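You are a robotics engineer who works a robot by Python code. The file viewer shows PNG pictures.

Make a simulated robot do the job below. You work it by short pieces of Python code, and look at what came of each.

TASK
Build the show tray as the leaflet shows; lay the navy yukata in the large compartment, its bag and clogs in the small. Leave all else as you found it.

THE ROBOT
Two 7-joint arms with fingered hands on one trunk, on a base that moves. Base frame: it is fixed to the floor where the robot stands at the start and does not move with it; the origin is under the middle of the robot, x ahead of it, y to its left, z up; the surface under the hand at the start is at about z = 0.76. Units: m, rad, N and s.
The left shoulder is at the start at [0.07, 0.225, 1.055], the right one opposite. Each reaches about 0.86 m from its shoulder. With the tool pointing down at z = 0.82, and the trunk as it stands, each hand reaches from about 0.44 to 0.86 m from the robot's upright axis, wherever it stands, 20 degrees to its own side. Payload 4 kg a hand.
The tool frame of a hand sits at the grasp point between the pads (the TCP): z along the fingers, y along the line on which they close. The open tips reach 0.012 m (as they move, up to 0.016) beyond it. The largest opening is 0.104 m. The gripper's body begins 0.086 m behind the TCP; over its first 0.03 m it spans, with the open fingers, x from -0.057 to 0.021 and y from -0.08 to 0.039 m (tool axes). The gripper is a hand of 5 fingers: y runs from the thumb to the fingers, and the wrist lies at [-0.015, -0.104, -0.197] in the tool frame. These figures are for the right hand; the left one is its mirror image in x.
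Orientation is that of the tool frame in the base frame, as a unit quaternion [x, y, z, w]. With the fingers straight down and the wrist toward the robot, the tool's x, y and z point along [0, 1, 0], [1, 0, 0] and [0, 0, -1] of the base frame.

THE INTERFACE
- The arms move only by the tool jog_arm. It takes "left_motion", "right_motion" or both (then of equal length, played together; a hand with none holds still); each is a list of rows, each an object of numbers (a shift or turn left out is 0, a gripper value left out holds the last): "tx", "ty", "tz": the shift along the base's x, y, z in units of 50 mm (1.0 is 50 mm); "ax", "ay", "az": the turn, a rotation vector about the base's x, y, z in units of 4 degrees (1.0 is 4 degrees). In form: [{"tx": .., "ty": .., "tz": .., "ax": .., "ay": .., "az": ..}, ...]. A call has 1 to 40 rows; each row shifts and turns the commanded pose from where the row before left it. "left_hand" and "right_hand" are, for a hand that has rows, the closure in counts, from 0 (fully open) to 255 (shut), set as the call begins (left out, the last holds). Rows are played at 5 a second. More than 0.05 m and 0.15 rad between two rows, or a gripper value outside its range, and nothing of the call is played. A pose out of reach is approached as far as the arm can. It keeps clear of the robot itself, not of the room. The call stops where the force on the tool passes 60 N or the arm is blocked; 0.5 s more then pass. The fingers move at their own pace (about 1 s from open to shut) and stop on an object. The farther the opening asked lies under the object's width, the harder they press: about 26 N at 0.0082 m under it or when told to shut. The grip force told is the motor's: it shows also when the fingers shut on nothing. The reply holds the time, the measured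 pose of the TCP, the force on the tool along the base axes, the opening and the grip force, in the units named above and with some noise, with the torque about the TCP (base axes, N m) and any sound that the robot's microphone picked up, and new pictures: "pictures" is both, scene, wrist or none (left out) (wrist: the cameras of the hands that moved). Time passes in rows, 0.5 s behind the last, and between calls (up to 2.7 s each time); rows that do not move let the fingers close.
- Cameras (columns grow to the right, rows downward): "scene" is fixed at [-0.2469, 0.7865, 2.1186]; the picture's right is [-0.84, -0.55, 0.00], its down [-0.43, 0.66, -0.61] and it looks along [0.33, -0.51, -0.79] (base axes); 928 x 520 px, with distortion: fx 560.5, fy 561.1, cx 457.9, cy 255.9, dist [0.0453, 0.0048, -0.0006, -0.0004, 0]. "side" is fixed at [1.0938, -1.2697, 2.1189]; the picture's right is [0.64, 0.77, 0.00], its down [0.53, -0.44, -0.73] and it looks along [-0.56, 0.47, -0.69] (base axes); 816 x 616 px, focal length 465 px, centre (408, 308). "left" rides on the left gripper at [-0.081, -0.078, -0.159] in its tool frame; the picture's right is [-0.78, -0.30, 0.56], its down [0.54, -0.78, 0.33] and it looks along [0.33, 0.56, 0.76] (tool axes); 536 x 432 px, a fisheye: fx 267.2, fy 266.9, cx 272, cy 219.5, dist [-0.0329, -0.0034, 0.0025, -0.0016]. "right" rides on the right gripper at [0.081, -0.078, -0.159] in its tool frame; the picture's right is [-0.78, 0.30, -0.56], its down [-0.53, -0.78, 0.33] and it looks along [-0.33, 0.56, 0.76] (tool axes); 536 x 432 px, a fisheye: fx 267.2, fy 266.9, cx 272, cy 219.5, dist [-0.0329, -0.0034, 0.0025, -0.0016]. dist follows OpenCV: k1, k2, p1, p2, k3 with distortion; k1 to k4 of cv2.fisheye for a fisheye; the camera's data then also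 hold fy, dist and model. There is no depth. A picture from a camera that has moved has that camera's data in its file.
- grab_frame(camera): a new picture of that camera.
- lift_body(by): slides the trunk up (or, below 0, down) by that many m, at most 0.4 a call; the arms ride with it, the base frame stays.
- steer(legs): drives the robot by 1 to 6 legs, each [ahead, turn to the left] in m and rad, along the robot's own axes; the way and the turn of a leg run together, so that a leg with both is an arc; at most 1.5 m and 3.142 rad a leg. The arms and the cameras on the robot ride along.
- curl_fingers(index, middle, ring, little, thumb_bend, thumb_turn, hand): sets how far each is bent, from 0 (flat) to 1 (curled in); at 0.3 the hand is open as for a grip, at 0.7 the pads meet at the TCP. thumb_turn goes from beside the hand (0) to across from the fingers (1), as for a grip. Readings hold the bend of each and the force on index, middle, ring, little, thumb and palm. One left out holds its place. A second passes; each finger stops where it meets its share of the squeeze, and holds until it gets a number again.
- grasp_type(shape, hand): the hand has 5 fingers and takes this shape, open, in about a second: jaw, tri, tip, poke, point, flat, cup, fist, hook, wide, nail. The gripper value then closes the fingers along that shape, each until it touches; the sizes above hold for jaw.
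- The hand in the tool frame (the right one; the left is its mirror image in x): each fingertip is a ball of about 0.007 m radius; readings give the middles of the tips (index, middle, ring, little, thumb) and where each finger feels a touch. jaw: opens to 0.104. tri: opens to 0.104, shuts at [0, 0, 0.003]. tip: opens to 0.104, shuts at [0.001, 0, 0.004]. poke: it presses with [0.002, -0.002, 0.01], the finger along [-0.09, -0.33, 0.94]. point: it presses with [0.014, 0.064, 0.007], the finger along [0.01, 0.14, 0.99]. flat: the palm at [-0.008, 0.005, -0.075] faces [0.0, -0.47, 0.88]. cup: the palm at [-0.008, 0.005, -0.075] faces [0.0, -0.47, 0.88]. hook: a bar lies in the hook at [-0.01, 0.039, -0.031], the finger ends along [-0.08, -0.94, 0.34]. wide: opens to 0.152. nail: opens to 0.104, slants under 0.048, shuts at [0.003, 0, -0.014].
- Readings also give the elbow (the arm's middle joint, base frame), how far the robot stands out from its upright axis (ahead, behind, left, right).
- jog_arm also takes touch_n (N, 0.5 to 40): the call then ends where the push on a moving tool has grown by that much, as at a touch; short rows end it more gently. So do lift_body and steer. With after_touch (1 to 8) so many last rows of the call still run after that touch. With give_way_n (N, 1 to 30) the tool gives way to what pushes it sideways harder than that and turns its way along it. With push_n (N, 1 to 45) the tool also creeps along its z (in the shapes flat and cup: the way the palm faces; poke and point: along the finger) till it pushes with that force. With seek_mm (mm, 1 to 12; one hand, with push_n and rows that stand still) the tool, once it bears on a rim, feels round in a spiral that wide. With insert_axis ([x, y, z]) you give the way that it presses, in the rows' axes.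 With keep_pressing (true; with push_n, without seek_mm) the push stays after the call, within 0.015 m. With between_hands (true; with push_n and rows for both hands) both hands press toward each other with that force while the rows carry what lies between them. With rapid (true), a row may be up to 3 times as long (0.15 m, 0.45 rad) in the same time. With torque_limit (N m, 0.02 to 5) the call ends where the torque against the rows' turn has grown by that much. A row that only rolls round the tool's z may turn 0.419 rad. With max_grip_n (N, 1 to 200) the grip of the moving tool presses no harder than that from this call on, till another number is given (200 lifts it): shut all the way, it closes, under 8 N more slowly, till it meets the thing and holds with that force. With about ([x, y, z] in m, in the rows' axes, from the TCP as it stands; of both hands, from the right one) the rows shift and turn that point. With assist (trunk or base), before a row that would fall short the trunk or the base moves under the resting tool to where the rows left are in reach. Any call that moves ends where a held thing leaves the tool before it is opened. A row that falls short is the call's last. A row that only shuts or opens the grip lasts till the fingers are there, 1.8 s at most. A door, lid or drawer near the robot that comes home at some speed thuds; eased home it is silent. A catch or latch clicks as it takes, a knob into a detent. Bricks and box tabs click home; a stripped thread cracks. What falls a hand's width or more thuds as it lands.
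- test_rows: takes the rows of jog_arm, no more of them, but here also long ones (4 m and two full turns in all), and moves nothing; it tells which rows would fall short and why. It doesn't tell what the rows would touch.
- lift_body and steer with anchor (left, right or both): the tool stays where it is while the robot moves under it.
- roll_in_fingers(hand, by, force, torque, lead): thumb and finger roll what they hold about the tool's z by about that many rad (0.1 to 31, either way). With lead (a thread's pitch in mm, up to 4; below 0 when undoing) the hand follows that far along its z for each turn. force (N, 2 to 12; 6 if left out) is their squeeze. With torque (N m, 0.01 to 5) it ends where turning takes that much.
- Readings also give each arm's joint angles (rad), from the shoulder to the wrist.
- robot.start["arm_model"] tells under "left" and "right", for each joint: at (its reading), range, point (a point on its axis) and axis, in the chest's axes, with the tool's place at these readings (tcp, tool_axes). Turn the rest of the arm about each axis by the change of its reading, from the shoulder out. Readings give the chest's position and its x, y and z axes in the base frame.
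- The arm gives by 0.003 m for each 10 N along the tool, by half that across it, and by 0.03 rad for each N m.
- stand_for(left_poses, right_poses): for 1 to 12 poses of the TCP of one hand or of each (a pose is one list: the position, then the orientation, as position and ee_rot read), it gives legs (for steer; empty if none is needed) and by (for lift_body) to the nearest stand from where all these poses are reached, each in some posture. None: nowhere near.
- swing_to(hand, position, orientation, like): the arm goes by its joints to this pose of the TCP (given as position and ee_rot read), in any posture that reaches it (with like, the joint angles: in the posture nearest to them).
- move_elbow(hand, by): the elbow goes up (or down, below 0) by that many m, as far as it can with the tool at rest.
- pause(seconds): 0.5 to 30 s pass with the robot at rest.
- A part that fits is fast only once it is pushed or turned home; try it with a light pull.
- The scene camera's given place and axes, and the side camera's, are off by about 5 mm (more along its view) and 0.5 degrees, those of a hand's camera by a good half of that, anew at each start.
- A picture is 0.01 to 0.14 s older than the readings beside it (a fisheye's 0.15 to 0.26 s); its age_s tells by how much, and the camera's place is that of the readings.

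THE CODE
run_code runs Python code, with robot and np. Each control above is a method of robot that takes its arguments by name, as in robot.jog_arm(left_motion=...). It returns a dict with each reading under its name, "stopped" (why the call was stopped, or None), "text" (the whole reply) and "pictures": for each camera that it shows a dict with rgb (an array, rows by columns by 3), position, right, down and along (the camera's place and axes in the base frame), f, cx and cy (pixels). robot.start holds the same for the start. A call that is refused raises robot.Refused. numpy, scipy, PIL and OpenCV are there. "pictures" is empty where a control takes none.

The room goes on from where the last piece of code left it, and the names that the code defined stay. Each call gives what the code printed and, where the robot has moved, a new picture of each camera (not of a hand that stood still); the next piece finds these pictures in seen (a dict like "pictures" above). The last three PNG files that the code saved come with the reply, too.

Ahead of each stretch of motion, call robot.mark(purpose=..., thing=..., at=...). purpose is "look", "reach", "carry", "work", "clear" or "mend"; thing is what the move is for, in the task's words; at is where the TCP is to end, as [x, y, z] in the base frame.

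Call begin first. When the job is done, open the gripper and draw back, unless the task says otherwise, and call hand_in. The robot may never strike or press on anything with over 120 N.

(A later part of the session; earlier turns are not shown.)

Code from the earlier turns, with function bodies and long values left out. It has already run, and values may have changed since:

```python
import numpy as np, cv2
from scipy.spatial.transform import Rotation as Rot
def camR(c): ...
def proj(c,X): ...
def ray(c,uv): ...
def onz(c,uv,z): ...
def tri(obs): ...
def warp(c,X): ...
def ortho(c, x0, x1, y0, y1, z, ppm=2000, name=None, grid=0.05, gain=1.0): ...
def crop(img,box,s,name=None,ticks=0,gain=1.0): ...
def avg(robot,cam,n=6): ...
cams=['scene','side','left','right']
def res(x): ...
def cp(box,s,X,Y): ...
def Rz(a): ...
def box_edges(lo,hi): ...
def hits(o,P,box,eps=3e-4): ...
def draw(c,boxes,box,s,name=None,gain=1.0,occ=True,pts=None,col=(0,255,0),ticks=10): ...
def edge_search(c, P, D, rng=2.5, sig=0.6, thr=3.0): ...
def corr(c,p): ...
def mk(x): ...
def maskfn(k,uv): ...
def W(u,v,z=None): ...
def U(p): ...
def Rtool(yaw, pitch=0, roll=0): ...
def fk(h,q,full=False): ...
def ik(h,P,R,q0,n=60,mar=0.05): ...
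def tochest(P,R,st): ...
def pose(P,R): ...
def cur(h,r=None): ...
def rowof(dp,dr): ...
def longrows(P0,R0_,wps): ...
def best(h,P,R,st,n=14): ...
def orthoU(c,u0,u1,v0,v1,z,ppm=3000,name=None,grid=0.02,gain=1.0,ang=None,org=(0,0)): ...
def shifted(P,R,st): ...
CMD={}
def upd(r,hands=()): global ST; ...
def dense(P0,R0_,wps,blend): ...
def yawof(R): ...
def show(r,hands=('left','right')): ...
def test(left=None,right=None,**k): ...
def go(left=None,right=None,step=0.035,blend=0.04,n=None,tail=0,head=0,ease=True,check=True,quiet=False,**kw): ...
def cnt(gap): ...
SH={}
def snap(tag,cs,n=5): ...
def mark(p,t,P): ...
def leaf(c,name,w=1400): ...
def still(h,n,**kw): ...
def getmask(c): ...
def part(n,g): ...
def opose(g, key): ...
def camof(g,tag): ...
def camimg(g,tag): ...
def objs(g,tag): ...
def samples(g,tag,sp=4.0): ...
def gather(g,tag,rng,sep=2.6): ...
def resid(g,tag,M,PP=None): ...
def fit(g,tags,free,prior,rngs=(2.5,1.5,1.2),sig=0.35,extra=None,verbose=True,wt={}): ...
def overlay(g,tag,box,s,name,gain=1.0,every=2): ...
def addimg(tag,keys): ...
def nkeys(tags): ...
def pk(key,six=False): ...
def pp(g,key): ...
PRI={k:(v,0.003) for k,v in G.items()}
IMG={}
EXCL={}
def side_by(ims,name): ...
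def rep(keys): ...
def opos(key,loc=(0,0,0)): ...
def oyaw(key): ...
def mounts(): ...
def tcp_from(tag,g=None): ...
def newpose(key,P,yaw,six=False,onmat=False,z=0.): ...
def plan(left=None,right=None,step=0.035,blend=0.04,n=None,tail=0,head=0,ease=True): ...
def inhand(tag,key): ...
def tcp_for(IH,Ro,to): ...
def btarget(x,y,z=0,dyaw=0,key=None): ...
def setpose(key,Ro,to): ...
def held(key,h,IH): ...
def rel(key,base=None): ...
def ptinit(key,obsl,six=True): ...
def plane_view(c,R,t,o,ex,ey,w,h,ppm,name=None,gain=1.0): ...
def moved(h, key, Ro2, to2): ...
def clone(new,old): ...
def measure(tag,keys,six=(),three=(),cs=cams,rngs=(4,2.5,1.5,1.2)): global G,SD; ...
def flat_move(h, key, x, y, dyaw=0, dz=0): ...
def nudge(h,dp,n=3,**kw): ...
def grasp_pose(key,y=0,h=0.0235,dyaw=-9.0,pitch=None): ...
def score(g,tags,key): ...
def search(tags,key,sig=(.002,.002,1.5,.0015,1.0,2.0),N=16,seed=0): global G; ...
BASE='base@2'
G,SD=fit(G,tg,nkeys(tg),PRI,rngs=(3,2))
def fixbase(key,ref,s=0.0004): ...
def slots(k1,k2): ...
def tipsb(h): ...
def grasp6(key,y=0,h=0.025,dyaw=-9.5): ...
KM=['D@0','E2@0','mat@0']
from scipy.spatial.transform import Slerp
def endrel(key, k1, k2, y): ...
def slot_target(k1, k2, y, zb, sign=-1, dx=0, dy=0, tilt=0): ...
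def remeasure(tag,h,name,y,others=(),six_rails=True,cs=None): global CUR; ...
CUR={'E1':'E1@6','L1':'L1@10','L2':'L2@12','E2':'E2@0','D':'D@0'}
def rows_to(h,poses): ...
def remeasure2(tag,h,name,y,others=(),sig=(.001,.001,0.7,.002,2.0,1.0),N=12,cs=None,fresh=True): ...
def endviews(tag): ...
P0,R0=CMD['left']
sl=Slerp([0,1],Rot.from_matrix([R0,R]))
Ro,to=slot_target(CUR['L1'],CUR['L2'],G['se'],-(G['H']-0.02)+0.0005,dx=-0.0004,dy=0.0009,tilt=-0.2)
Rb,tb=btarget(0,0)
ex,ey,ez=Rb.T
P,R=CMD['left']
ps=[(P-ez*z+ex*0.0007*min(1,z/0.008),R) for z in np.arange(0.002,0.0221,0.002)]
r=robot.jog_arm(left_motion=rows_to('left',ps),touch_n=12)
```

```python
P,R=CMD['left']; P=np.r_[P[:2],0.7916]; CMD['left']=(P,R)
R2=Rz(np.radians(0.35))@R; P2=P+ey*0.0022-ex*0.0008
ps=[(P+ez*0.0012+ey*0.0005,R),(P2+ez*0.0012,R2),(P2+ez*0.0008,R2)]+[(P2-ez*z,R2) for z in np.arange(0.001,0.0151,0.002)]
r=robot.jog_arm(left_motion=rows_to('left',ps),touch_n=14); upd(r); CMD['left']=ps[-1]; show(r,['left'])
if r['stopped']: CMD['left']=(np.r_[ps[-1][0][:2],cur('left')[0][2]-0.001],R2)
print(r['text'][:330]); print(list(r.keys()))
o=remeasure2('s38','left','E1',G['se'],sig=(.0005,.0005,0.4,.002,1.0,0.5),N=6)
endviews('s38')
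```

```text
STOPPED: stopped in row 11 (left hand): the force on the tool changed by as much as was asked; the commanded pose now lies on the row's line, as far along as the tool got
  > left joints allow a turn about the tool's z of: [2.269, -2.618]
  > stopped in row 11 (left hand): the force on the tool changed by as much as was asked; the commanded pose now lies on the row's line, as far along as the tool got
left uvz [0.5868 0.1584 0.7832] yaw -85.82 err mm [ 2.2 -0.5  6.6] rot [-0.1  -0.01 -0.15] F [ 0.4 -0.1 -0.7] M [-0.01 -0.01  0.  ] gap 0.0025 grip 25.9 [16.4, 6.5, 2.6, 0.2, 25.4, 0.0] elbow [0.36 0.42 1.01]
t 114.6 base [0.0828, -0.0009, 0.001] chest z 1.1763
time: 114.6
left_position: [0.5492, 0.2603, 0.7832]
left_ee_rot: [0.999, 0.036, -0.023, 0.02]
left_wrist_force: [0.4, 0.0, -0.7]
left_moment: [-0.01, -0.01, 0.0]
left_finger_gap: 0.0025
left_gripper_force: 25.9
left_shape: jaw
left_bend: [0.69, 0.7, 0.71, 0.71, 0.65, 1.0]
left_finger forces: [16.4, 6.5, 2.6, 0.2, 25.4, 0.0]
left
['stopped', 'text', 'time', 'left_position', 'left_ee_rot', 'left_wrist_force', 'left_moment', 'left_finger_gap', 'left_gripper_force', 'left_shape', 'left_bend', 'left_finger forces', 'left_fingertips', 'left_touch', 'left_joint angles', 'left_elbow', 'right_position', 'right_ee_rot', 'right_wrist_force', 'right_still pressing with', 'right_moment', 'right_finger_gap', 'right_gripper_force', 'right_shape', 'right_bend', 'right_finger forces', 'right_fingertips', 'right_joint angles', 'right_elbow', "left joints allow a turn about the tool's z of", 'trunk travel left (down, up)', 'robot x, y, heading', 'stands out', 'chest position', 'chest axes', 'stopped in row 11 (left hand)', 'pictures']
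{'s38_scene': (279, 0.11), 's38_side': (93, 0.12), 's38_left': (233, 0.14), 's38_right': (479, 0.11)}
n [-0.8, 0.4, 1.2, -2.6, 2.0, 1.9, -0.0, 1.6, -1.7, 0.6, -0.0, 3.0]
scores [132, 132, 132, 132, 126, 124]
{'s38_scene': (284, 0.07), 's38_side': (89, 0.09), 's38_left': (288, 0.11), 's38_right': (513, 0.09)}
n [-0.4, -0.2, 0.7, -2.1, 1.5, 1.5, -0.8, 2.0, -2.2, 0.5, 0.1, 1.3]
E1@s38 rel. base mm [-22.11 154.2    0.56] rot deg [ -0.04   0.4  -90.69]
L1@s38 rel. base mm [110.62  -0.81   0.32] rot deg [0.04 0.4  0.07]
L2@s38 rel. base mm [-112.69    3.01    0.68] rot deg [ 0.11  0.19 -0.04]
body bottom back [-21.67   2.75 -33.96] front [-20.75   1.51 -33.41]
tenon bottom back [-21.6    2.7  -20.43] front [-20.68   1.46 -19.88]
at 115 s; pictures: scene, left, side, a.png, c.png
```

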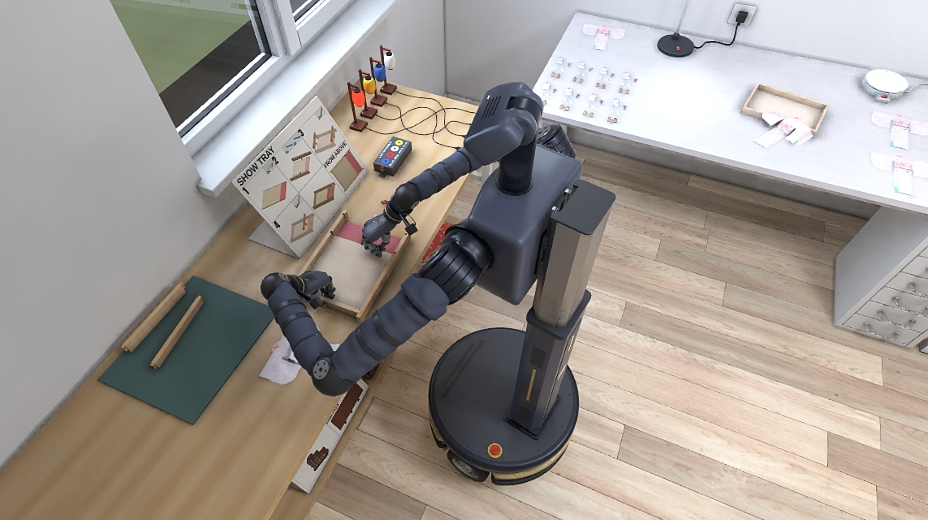

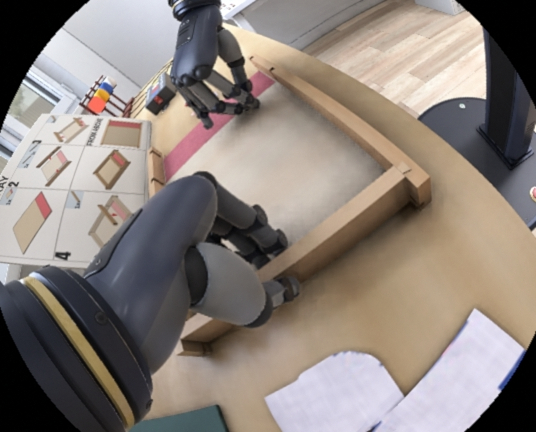

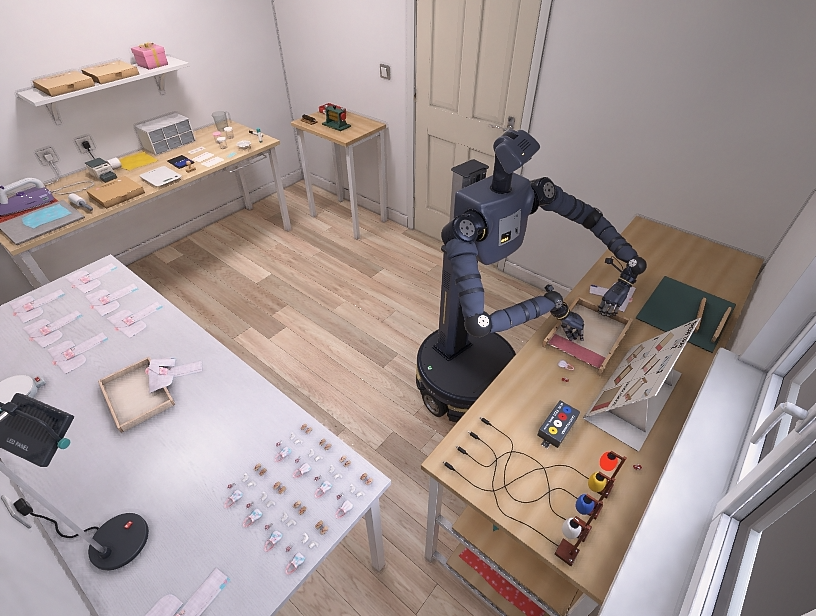

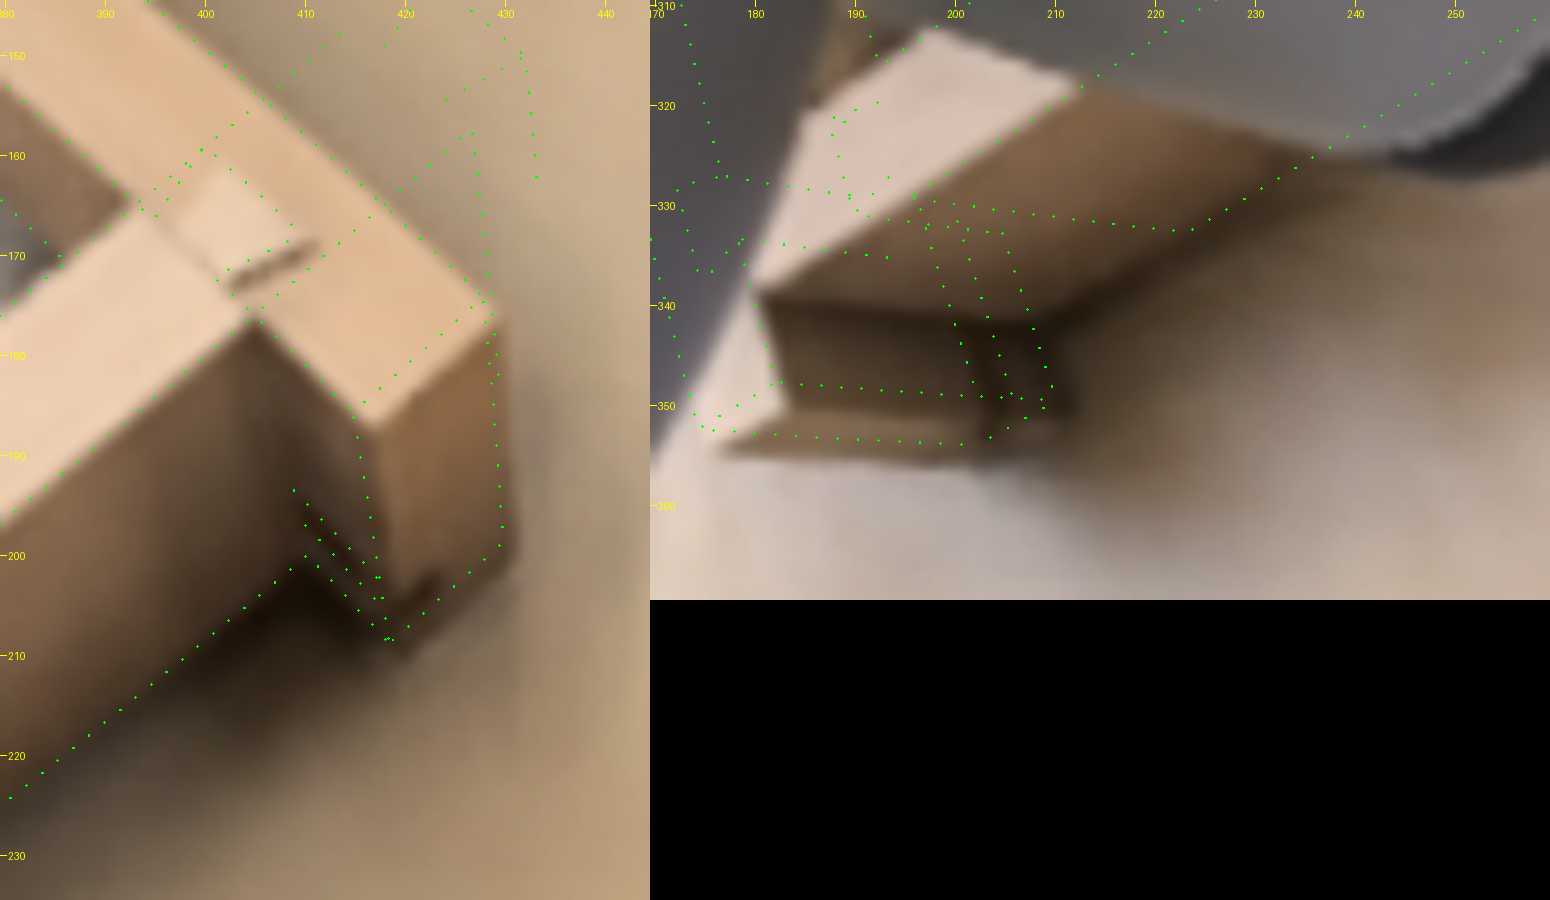

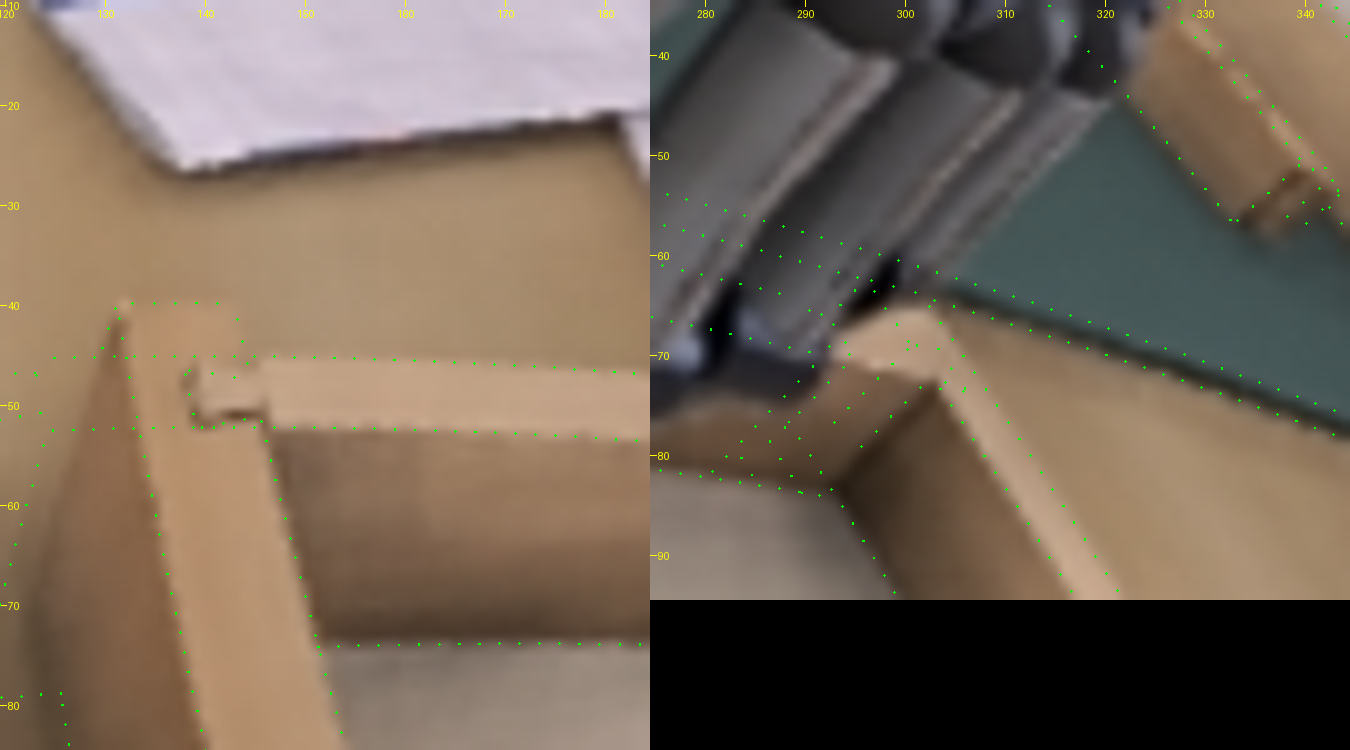

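```python
P,R=CMD['left']; P=np.r_[P[:2],0.7832]; CMD['left']=(P,R)
R2=Rz(np.radians(0.4))@R
ps=[(P-ey*d+ex*0.0003,R2) for d in np.arange(0.001,0.0051,0.001)]; ps+=[ps[-1]]*2
r=robot.jog_arm(left_motion=rows_to('left',ps),touch_n=5); upd(r); show(r,['left'])
print(r['stopped'], r.get('left_mean force'))
CMD['left']=ps[-1]
if r['stopped']: CMD['left']=(P+ey*((cur('left')[0]-P)@ey),R2)
r=still('left',8,push_n=22)
print(r['text'][:400])
```

```text
STOPPED: stopped in row 6 (left hand): the force on the tool changed by as much as was asked; the commanded pose now lies on the row's line, as far along as the tool got
  > left joints allow a turn about the tool's z of: [2.269, -2.618]
  > stopped in row 6 (left hand): the force on the tool changed by as much as was asked; the commanded pose now lies on the row's line, as far along as the tool got
left uvz [0.5863 0.1552 0.7844] yaw -85.14 err mm [ 1.7 -3.8  1.2] rot [ 0.26 -0.04  0.53] F [-1.   1.9 -0.9] M [0.05 0.   0.01] gap 0.0025 grip 26.1 [15.2, 5.8, 2.3, 0.1, 26.1, 0.0] elbow [0.36 0.43 1.01]
t 116.4 base [0.0828, -0.0009, 0.001] chest z 1.1764
stopped in row 6 (left hand): the force on the tool changed by as much as was asked; the commanded pose now lies on the row's line, as far along as the tool got None
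  > left joints allow a turn about the tool's z of: [2.269, -2.618]
left uvz [0.587  0.155  0.7803] yaw -85.14 err mm [ 2.3 -0.1 -2.9] rot [-0.14 -0.45  0.15] F [-3.7  6.4 21.9] M [-0.01  0.05 -0.04] gap 0.0031 grip 26.0 [25.7, 10.9, 1.2, 0.1, 29.3, 0.1] elbow [0.36 0.42 1.01]
t 118.1 base [0.0828, -0.0009, 0.001] chest z 1.1763
time: 118.1
left_position: [0.55, 0.257, 0.7803]
left_ee_rot: [0.999, 0.042, -0.019, 0.02]
left_wrist_force: [-4.8, 5.6, 21.9]
left_mean force: [-3.63, 4.73, 17.03]
left_moment: [-0.02, 0.05, -0.04]
left_finger_gap: 0.0031
left_gripper_force: 26.0
left_shape: jaw
left_bend: [0.7, 0.71, 0.71, 0.72, 0.65, 1.0]
left_finger forces: [25.7, 10.9, 1.2, 0.1, 29.3, 0.1]
left_fingertips: [[-0.0056, 0.007, 0
at 118 s; pictures: scene, left, side
```

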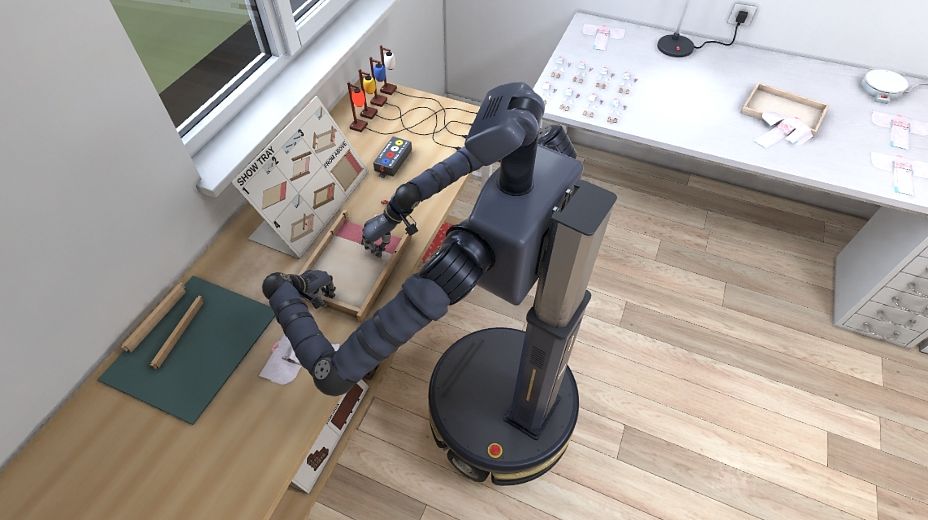

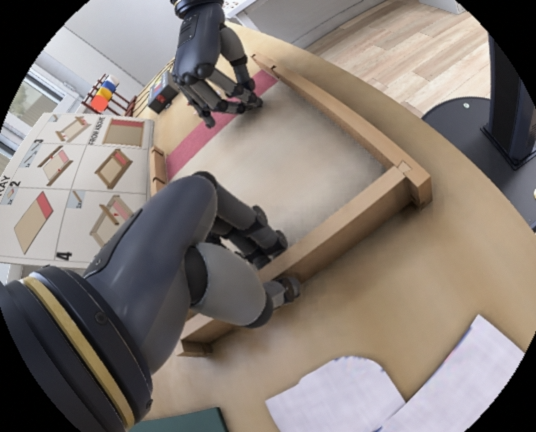

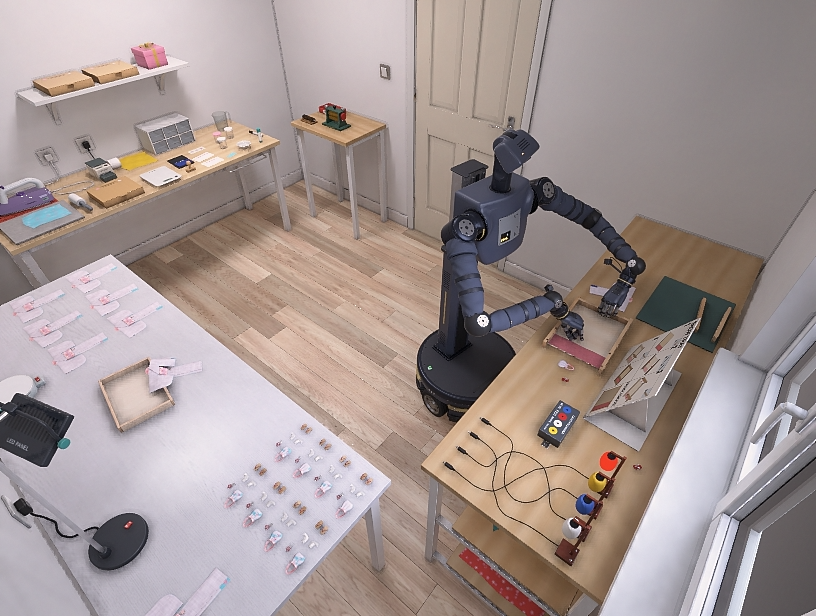

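```python
def lockE(key,k1,k2,y,sign=-1):
    R,t=slot_target(k1,k2,y,-G['H'],sign); setpose(key,R,t)
def frame_measure(tag,ends=(('E1',1),),cs=None,fresh=True,rngs=(3,2,1.5,1.2),km=None):
    # the long rails, with the end rails that sit in them (held to their slots along their length)
    global G,SD
    cs=cs or cams
    if fresh: snap(tag,cs,5)
    for nme in ['L1','L2']+[e for e,_ in ends]:
        k='%s@%s'%(nme,tag)
        if k!=CUR[nme]: clone(k,CUR[nme])
        CUR[nme]=k
    ys={1:G['se'],-1:-G['se'],0:G['sd']}
    for e,s in ends:
        R,t=slot_target(CUR['L1'],CUR['L2'],ys[s],-(G['Hd'] if e=='D' else G['H'])); setpose(CUR[e],R,t)
    ks=list(KM if km is None else km)+[BASE,CUR['L2'],CUR['L1']]+[CUR[e] for e,_ in ends]; tg=[tag+'_'+c for c in cs]
    for t in tg:
        if t not in IMG: addimg(t,ks)
        IMG[t]=ks
    def extra(g):
        out=[]
        for e,s in ends:
            R1,t1=opose(g,CUR['L1']); R2,t2=opose(g,CUR['L2']); Re,te=opose(g,CUR[e]); H=g['Hd'] if e=='D' else g['H']
            a=t1+R1@np.array([-g['th']/2,ys[s],g['H']]); b=t2+R2@np.array([g['th']/2,ys[s],g['H']])
            ea=te+Re@np.array([0,g['Le']/2,H]); eb=te+Re@np.array([0,-g['Le']/2,H])
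            out+=[((ea+eb-a-b)@ex)/2/0.0002,((ea-a)@ey)/0.0002,((eb-b)@ey)/0.0002]
        return np.array(out)
    fr=nkeys(tg)+[a for k in ks[-2-len(ends):] for a in pk(k,True)]
    EXCL[tag+'_side']=[(650,312,699,345)]
    G,SD=fit(G,tg,fr,PRI,rngs=rngs,extra=extra)
    print('n',[round(float(G[k])*1000,1) for k in nkeys(tg)])
    for k in ks[-2-len(ends):]: rel(k)
    slots(CUR['L1'],CUR['L2'])
CUR['L1']='L1@s37'; CUR['L2']='L2@s37'
frame_measure('s39')
endviews('s39')
overlay(G,'s39_right',(100,0,420,432),3,'b.png')
```

```text
{'s39_scene': (283, 0.07), 's39_side': (90, 0.09), 's39_left': (338, 0.12), 's39_right': (518, 0.09)}
n [-0.6, -0.0, -1.1, -0.8, 0.4, 2.5, -0.5, 1.2, -1.4, -0.8, 1.6, 3.1]
L2@s39 rel. base mm [-112.28   -0.06    0.57] rot deg [-0.14  0.24 -0.14]
L1@s39 rel. base mm [110.62   0.13   0.8 ] rot deg [-0.1  -0.12  0.02]
E1@s39 rel. base mm [ -0.8  151.13   0.06] rot deg [  0.2    0.27 -90.01]
right back [ 104.6  -150.83   34.58] front [-106.5  -151.     34.45] span 211.10 dy 0.17
div back [104.57 -71.74  34.44] front [-106.31  -71.91   34.25] span 210.88 dy 0.17
left back [104.51 151.19  34.06] front [-105.78  151.02   33.7 ] span 210.28 dy 0.17
at 118 s; pictures: a.png, c.png, b.png
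```

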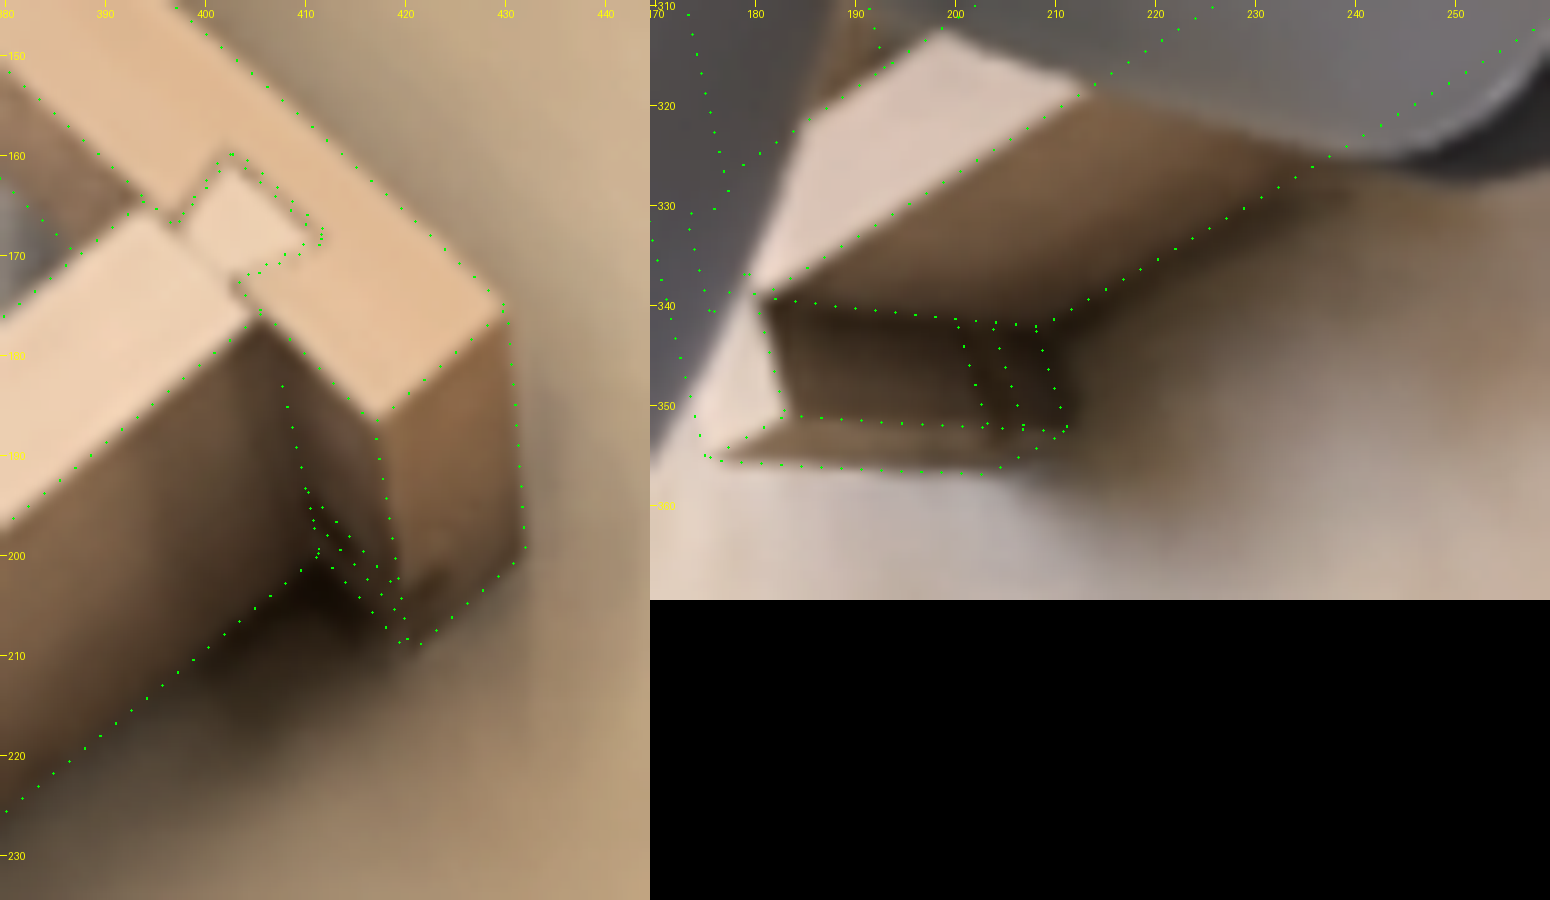

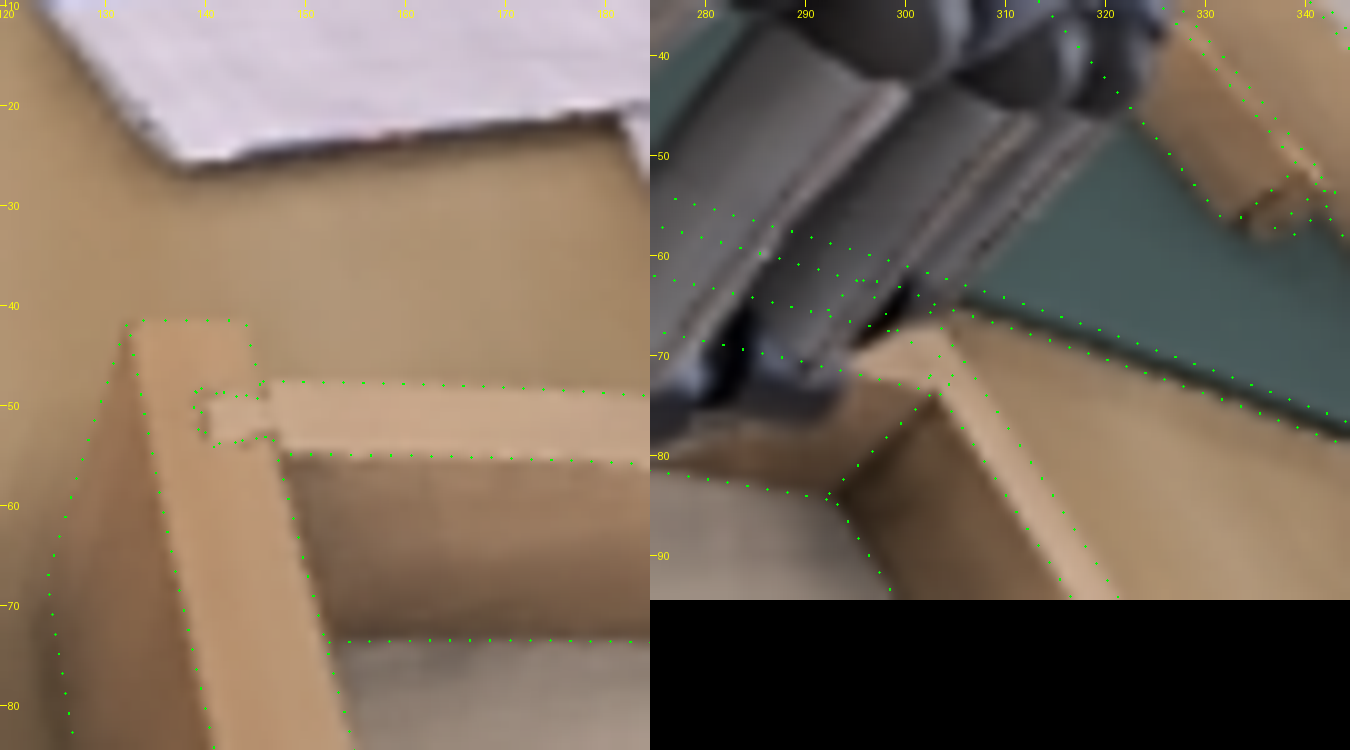

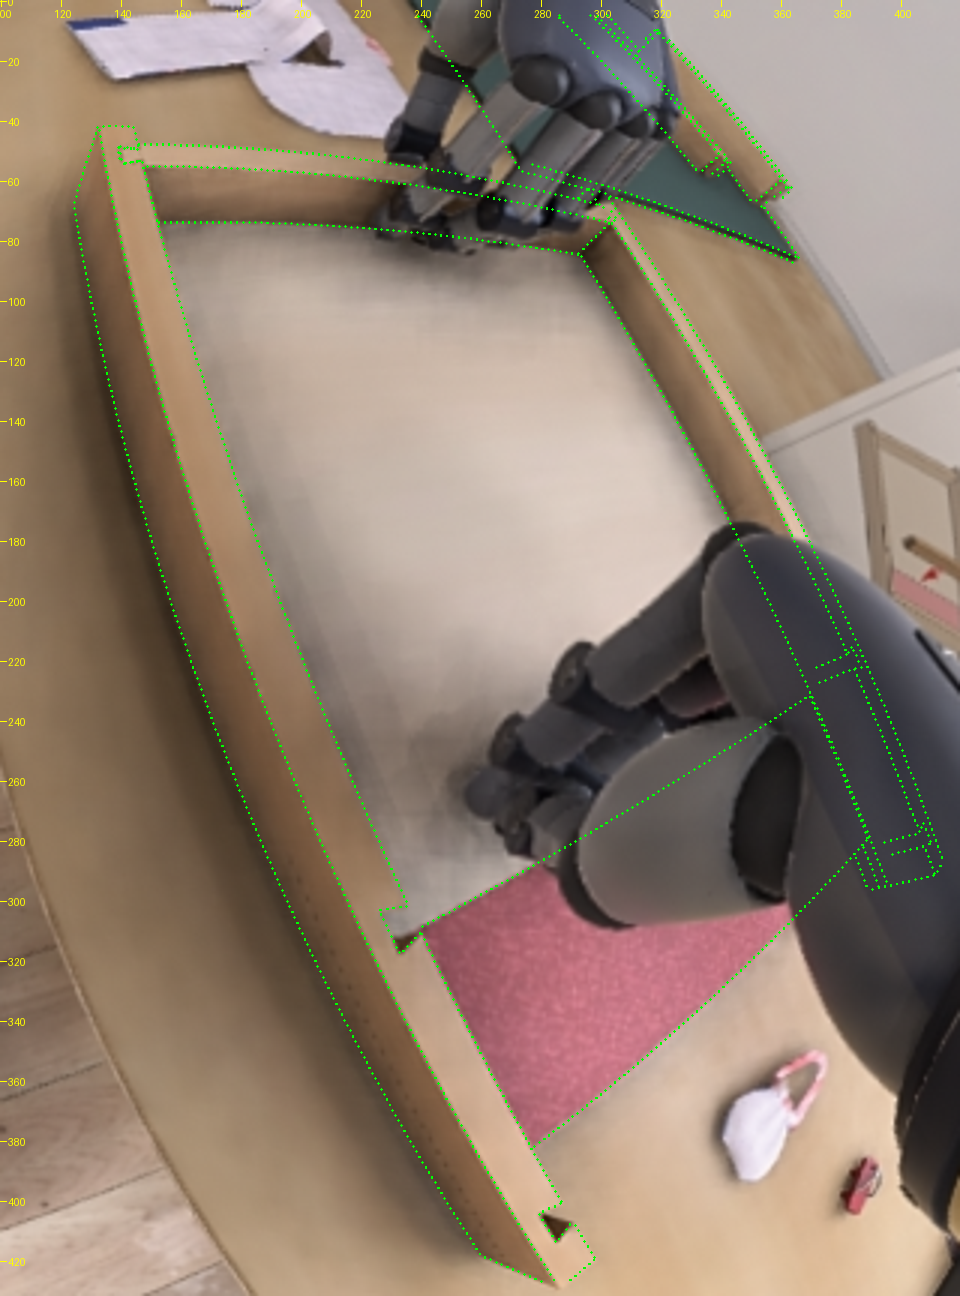

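```python
r=robot.pause(seconds=0.5); upd(r); show(r,['left','right'])
```

```text
left uvz [0.587  0.155  0.7803] yaw -85.14 err mm [0. 0. 0.] rot [-0.14 -0.45  0.15] F [-3.2  7.  21.2] M [-0.03  0.04 -0.05] gap 0.0031 grip 25.7 [25.5, 10.9, 1.2, 0.1, 29.2, 0.0] elbow [0.36 0.43 1.01]
right uvz [ 0.53   -0.0544  0.7797] yaw 51.94 err mm [-0.4  1.4 -0.6] rot [ 0.48 -0.79 -0.07] F [ 3.7 -0.2 15.5] M [ 0.07  0.03 -0.04] gap 0.0 grip 26.2 [0.1, 0.0, 0.1, 0.1, 0.0, 0.0] elbow [ 0.32 -0.41  0.98]
t 118.6 base [0.0828, -0.0009, 0.001] chest z 1.1763
at 119 s; pictures: scene, side
```

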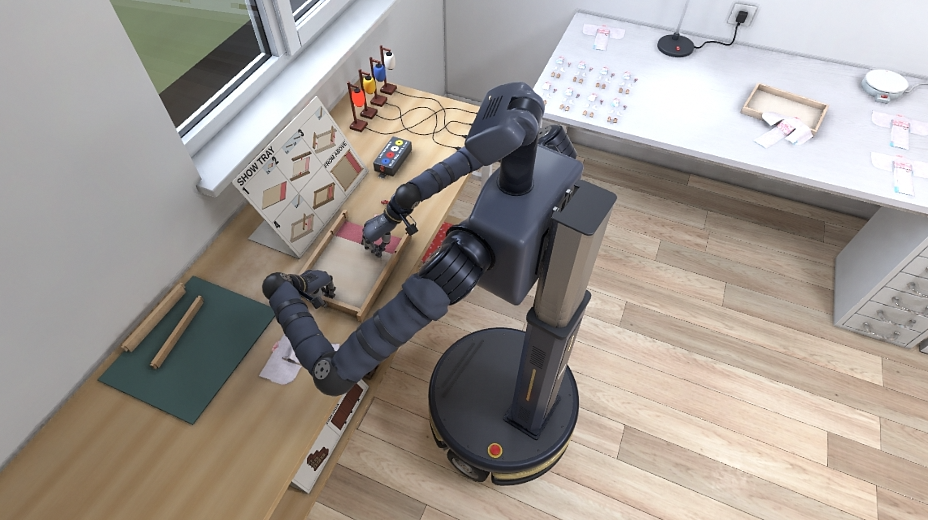

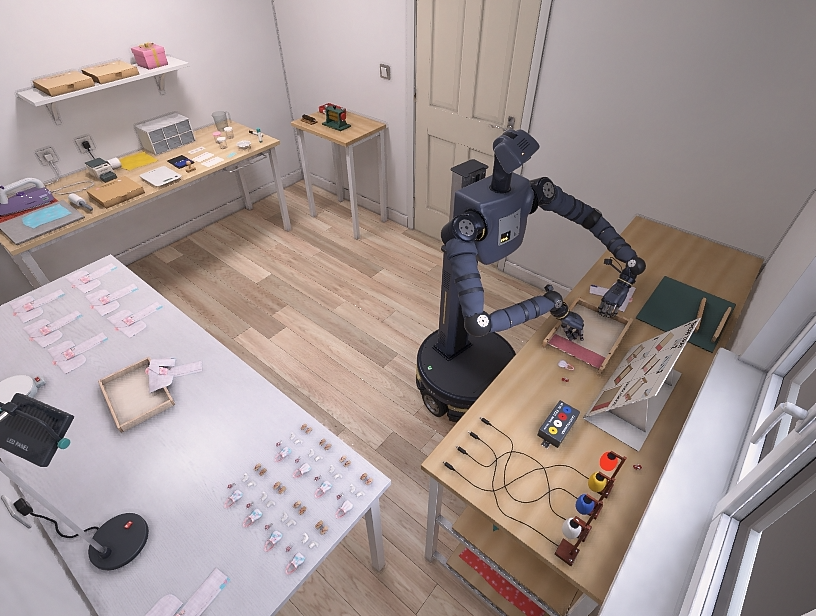

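```python
P,R=CMD['left']; zt=R[:,2]; print(zt)
ps=[(P-zt*d,R) for d in (0.004,0.008,0.011)]; ps+=[ps[-1]]*3
r=robot.jog_arm(left_motion=rows_to('left',ps)); CMD['left']=ps[-1]; upd(r); show(r,['left','right']); print(r.get('left_mean force'))
snap('s40',['left','right'],3)
side_by([crop(SH['s40_left'],(380,145,445,235),10,None,10,1.0),crop(SH['s40_right'],(120,10,185,85),10,None,10,1.0)],'a.png')
```

```text
[-0.0445 -0.0404 -0.9982]
  > left joints allow a turn about the tool's z of: [2.269, -2.618]
left uvz [0.5871 0.1563 0.7817] yaw -85.26 err mm [-0.4  0.9 -9.6] rot [ 0.1  -0.37  0.03] F [0.5 2.  2.6] M [0.02 0.01 0.02] gap 0.0023 grip 25.9 [13.3, 9.8, 1.6, 0.0, 24.9, 0.1] elbow [0.36 0.42 1.01]
right uvz [ 0.5302 -0.0542  0.7796] yaw 52.08 err mm [-0.1  1.5 -0.7] rot [ 0.49 -0.54  0.08] F [-0.6 -0.4 15.9] M [0.1  0.04 0.  ] gap 0.0 grip 26.0 [0.0, 0.0, 0.0, 0.0, 0.1, 0.0] elbow [ 0.32 -0.41  0.98]
t 119.9 base [0.0828, -0.0009, 0.001] chest z 1.1754
[-0.27, 2.94, 2.25]
at 120 s; pictures: scene, side, a.png
```

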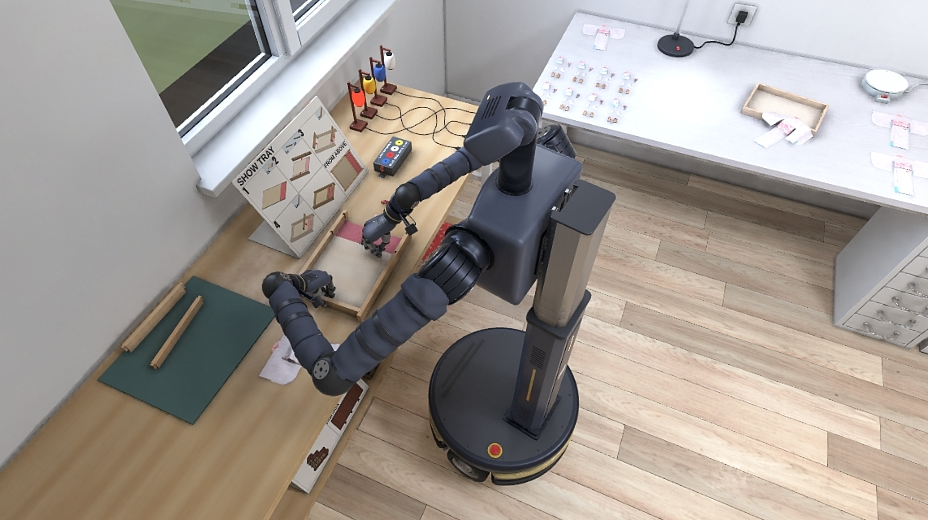

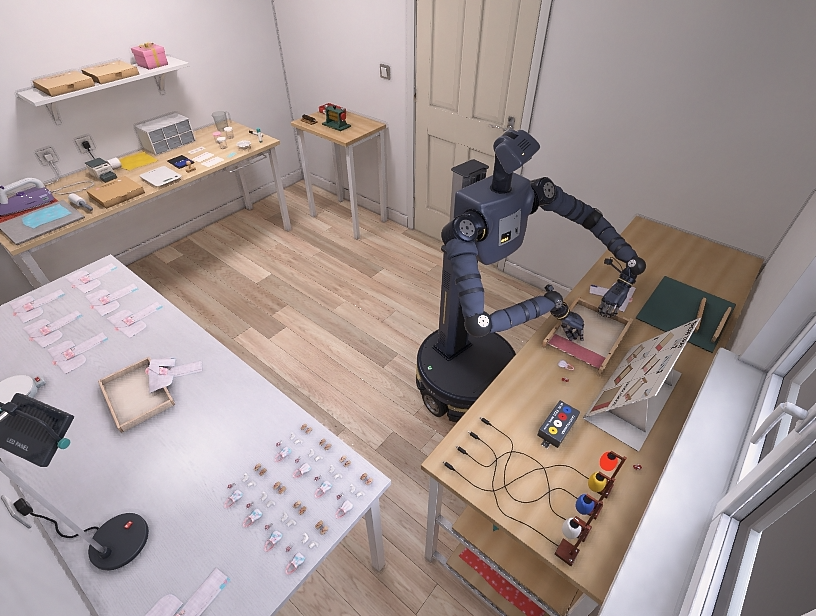

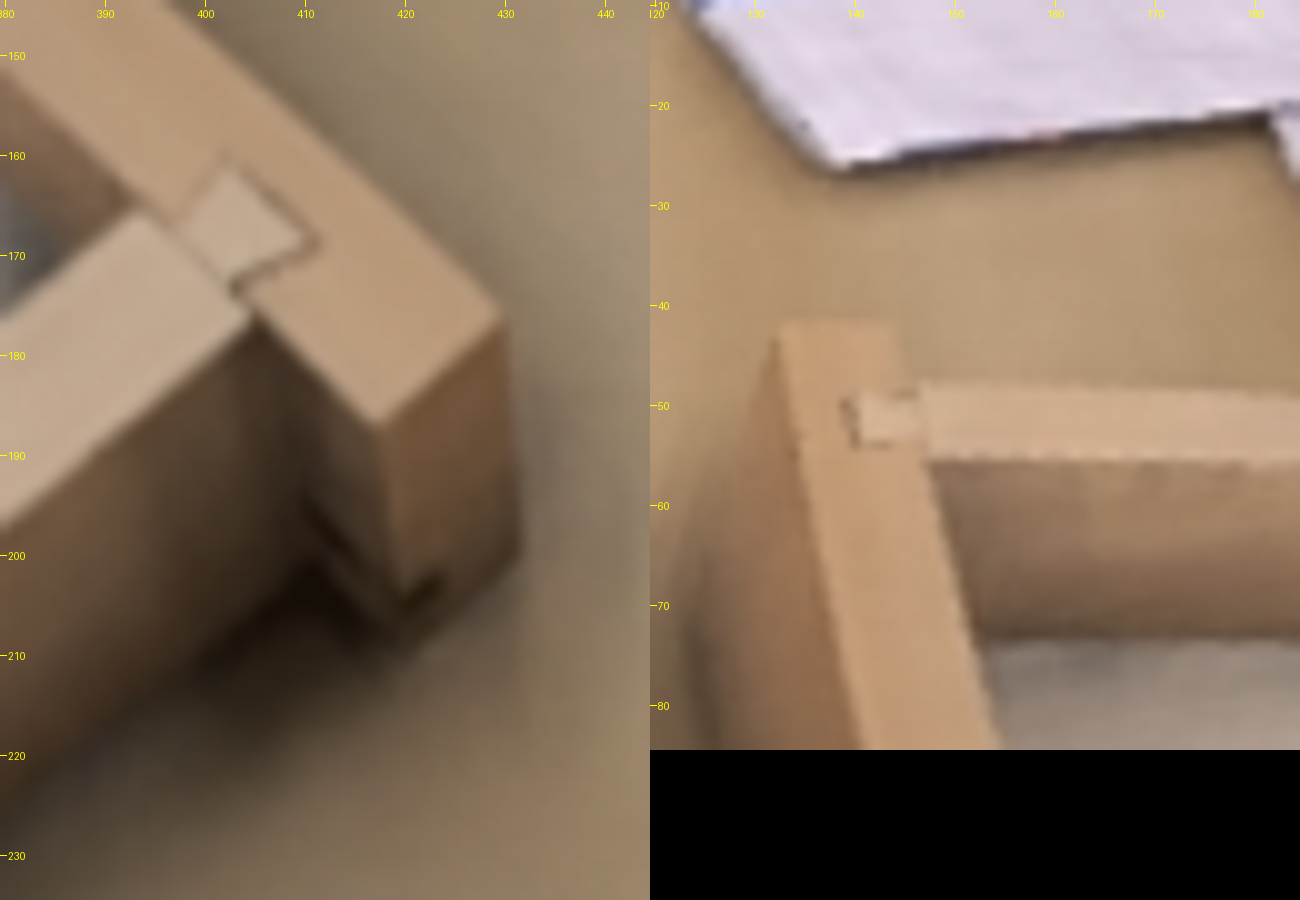

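```python
P,R=CMD['left']
ps=[(P+ez*0.002+ey*0.0004,R),(P+ez*0.0042+ey*0.0008,R)]; ps+=[ps[-1]]*3
r=robot.jog_arm(left_motion=rows_to('left',ps)); CMD['left']=ps[-1]; upd(r); show(r,['left','right']); print(r.get('left_mean force'))
snap('s41',['left','right'],3)
side_by([crop(SH['s41_left'],(380,145,445,235),10,None,10,1.0),crop(SH['s41_right'],(120,10,185,85),10,None,10,1.0)],'a.png')
```

```text
> left joints allow a turn about the tool's z of: [2.269, -2.618]
left uvz [0.5884 0.1549 0.7842] yaw -85.26 err mm [  1.   -1.3 -11.3] rot [ 0.24 -0.16  0.02] F [ 0.6 -0.4  0.1] M [0.01 0.05 0.  ] gap 0.0025 grip 25.5 [14.5, 7.2, 1.8, 0.2, 23.7, 0.0] elbow [0.36 0.42 1.01]
right uvz [ 0.5303 -0.0542  0.7796] yaw 52.19 err mm [-0.   1.5 -0.7] rot [ 0.64 -0.49  0.19] F [ 0.5 -0.7 16.3] M [0.09 0.01 0.  ] gap 0.0 grip 25.7 [0.1, 0.0, 0.0, 0.0, 0.0, 0.1] elbow [ 0.32 -0.41  0.98]
t 121.0 base [0.0828, -0.0009, 0.001] chest z 1.1754
[0.0, 0.21, -0.41]
at 121 s; pictures: scene, side, a.png
```

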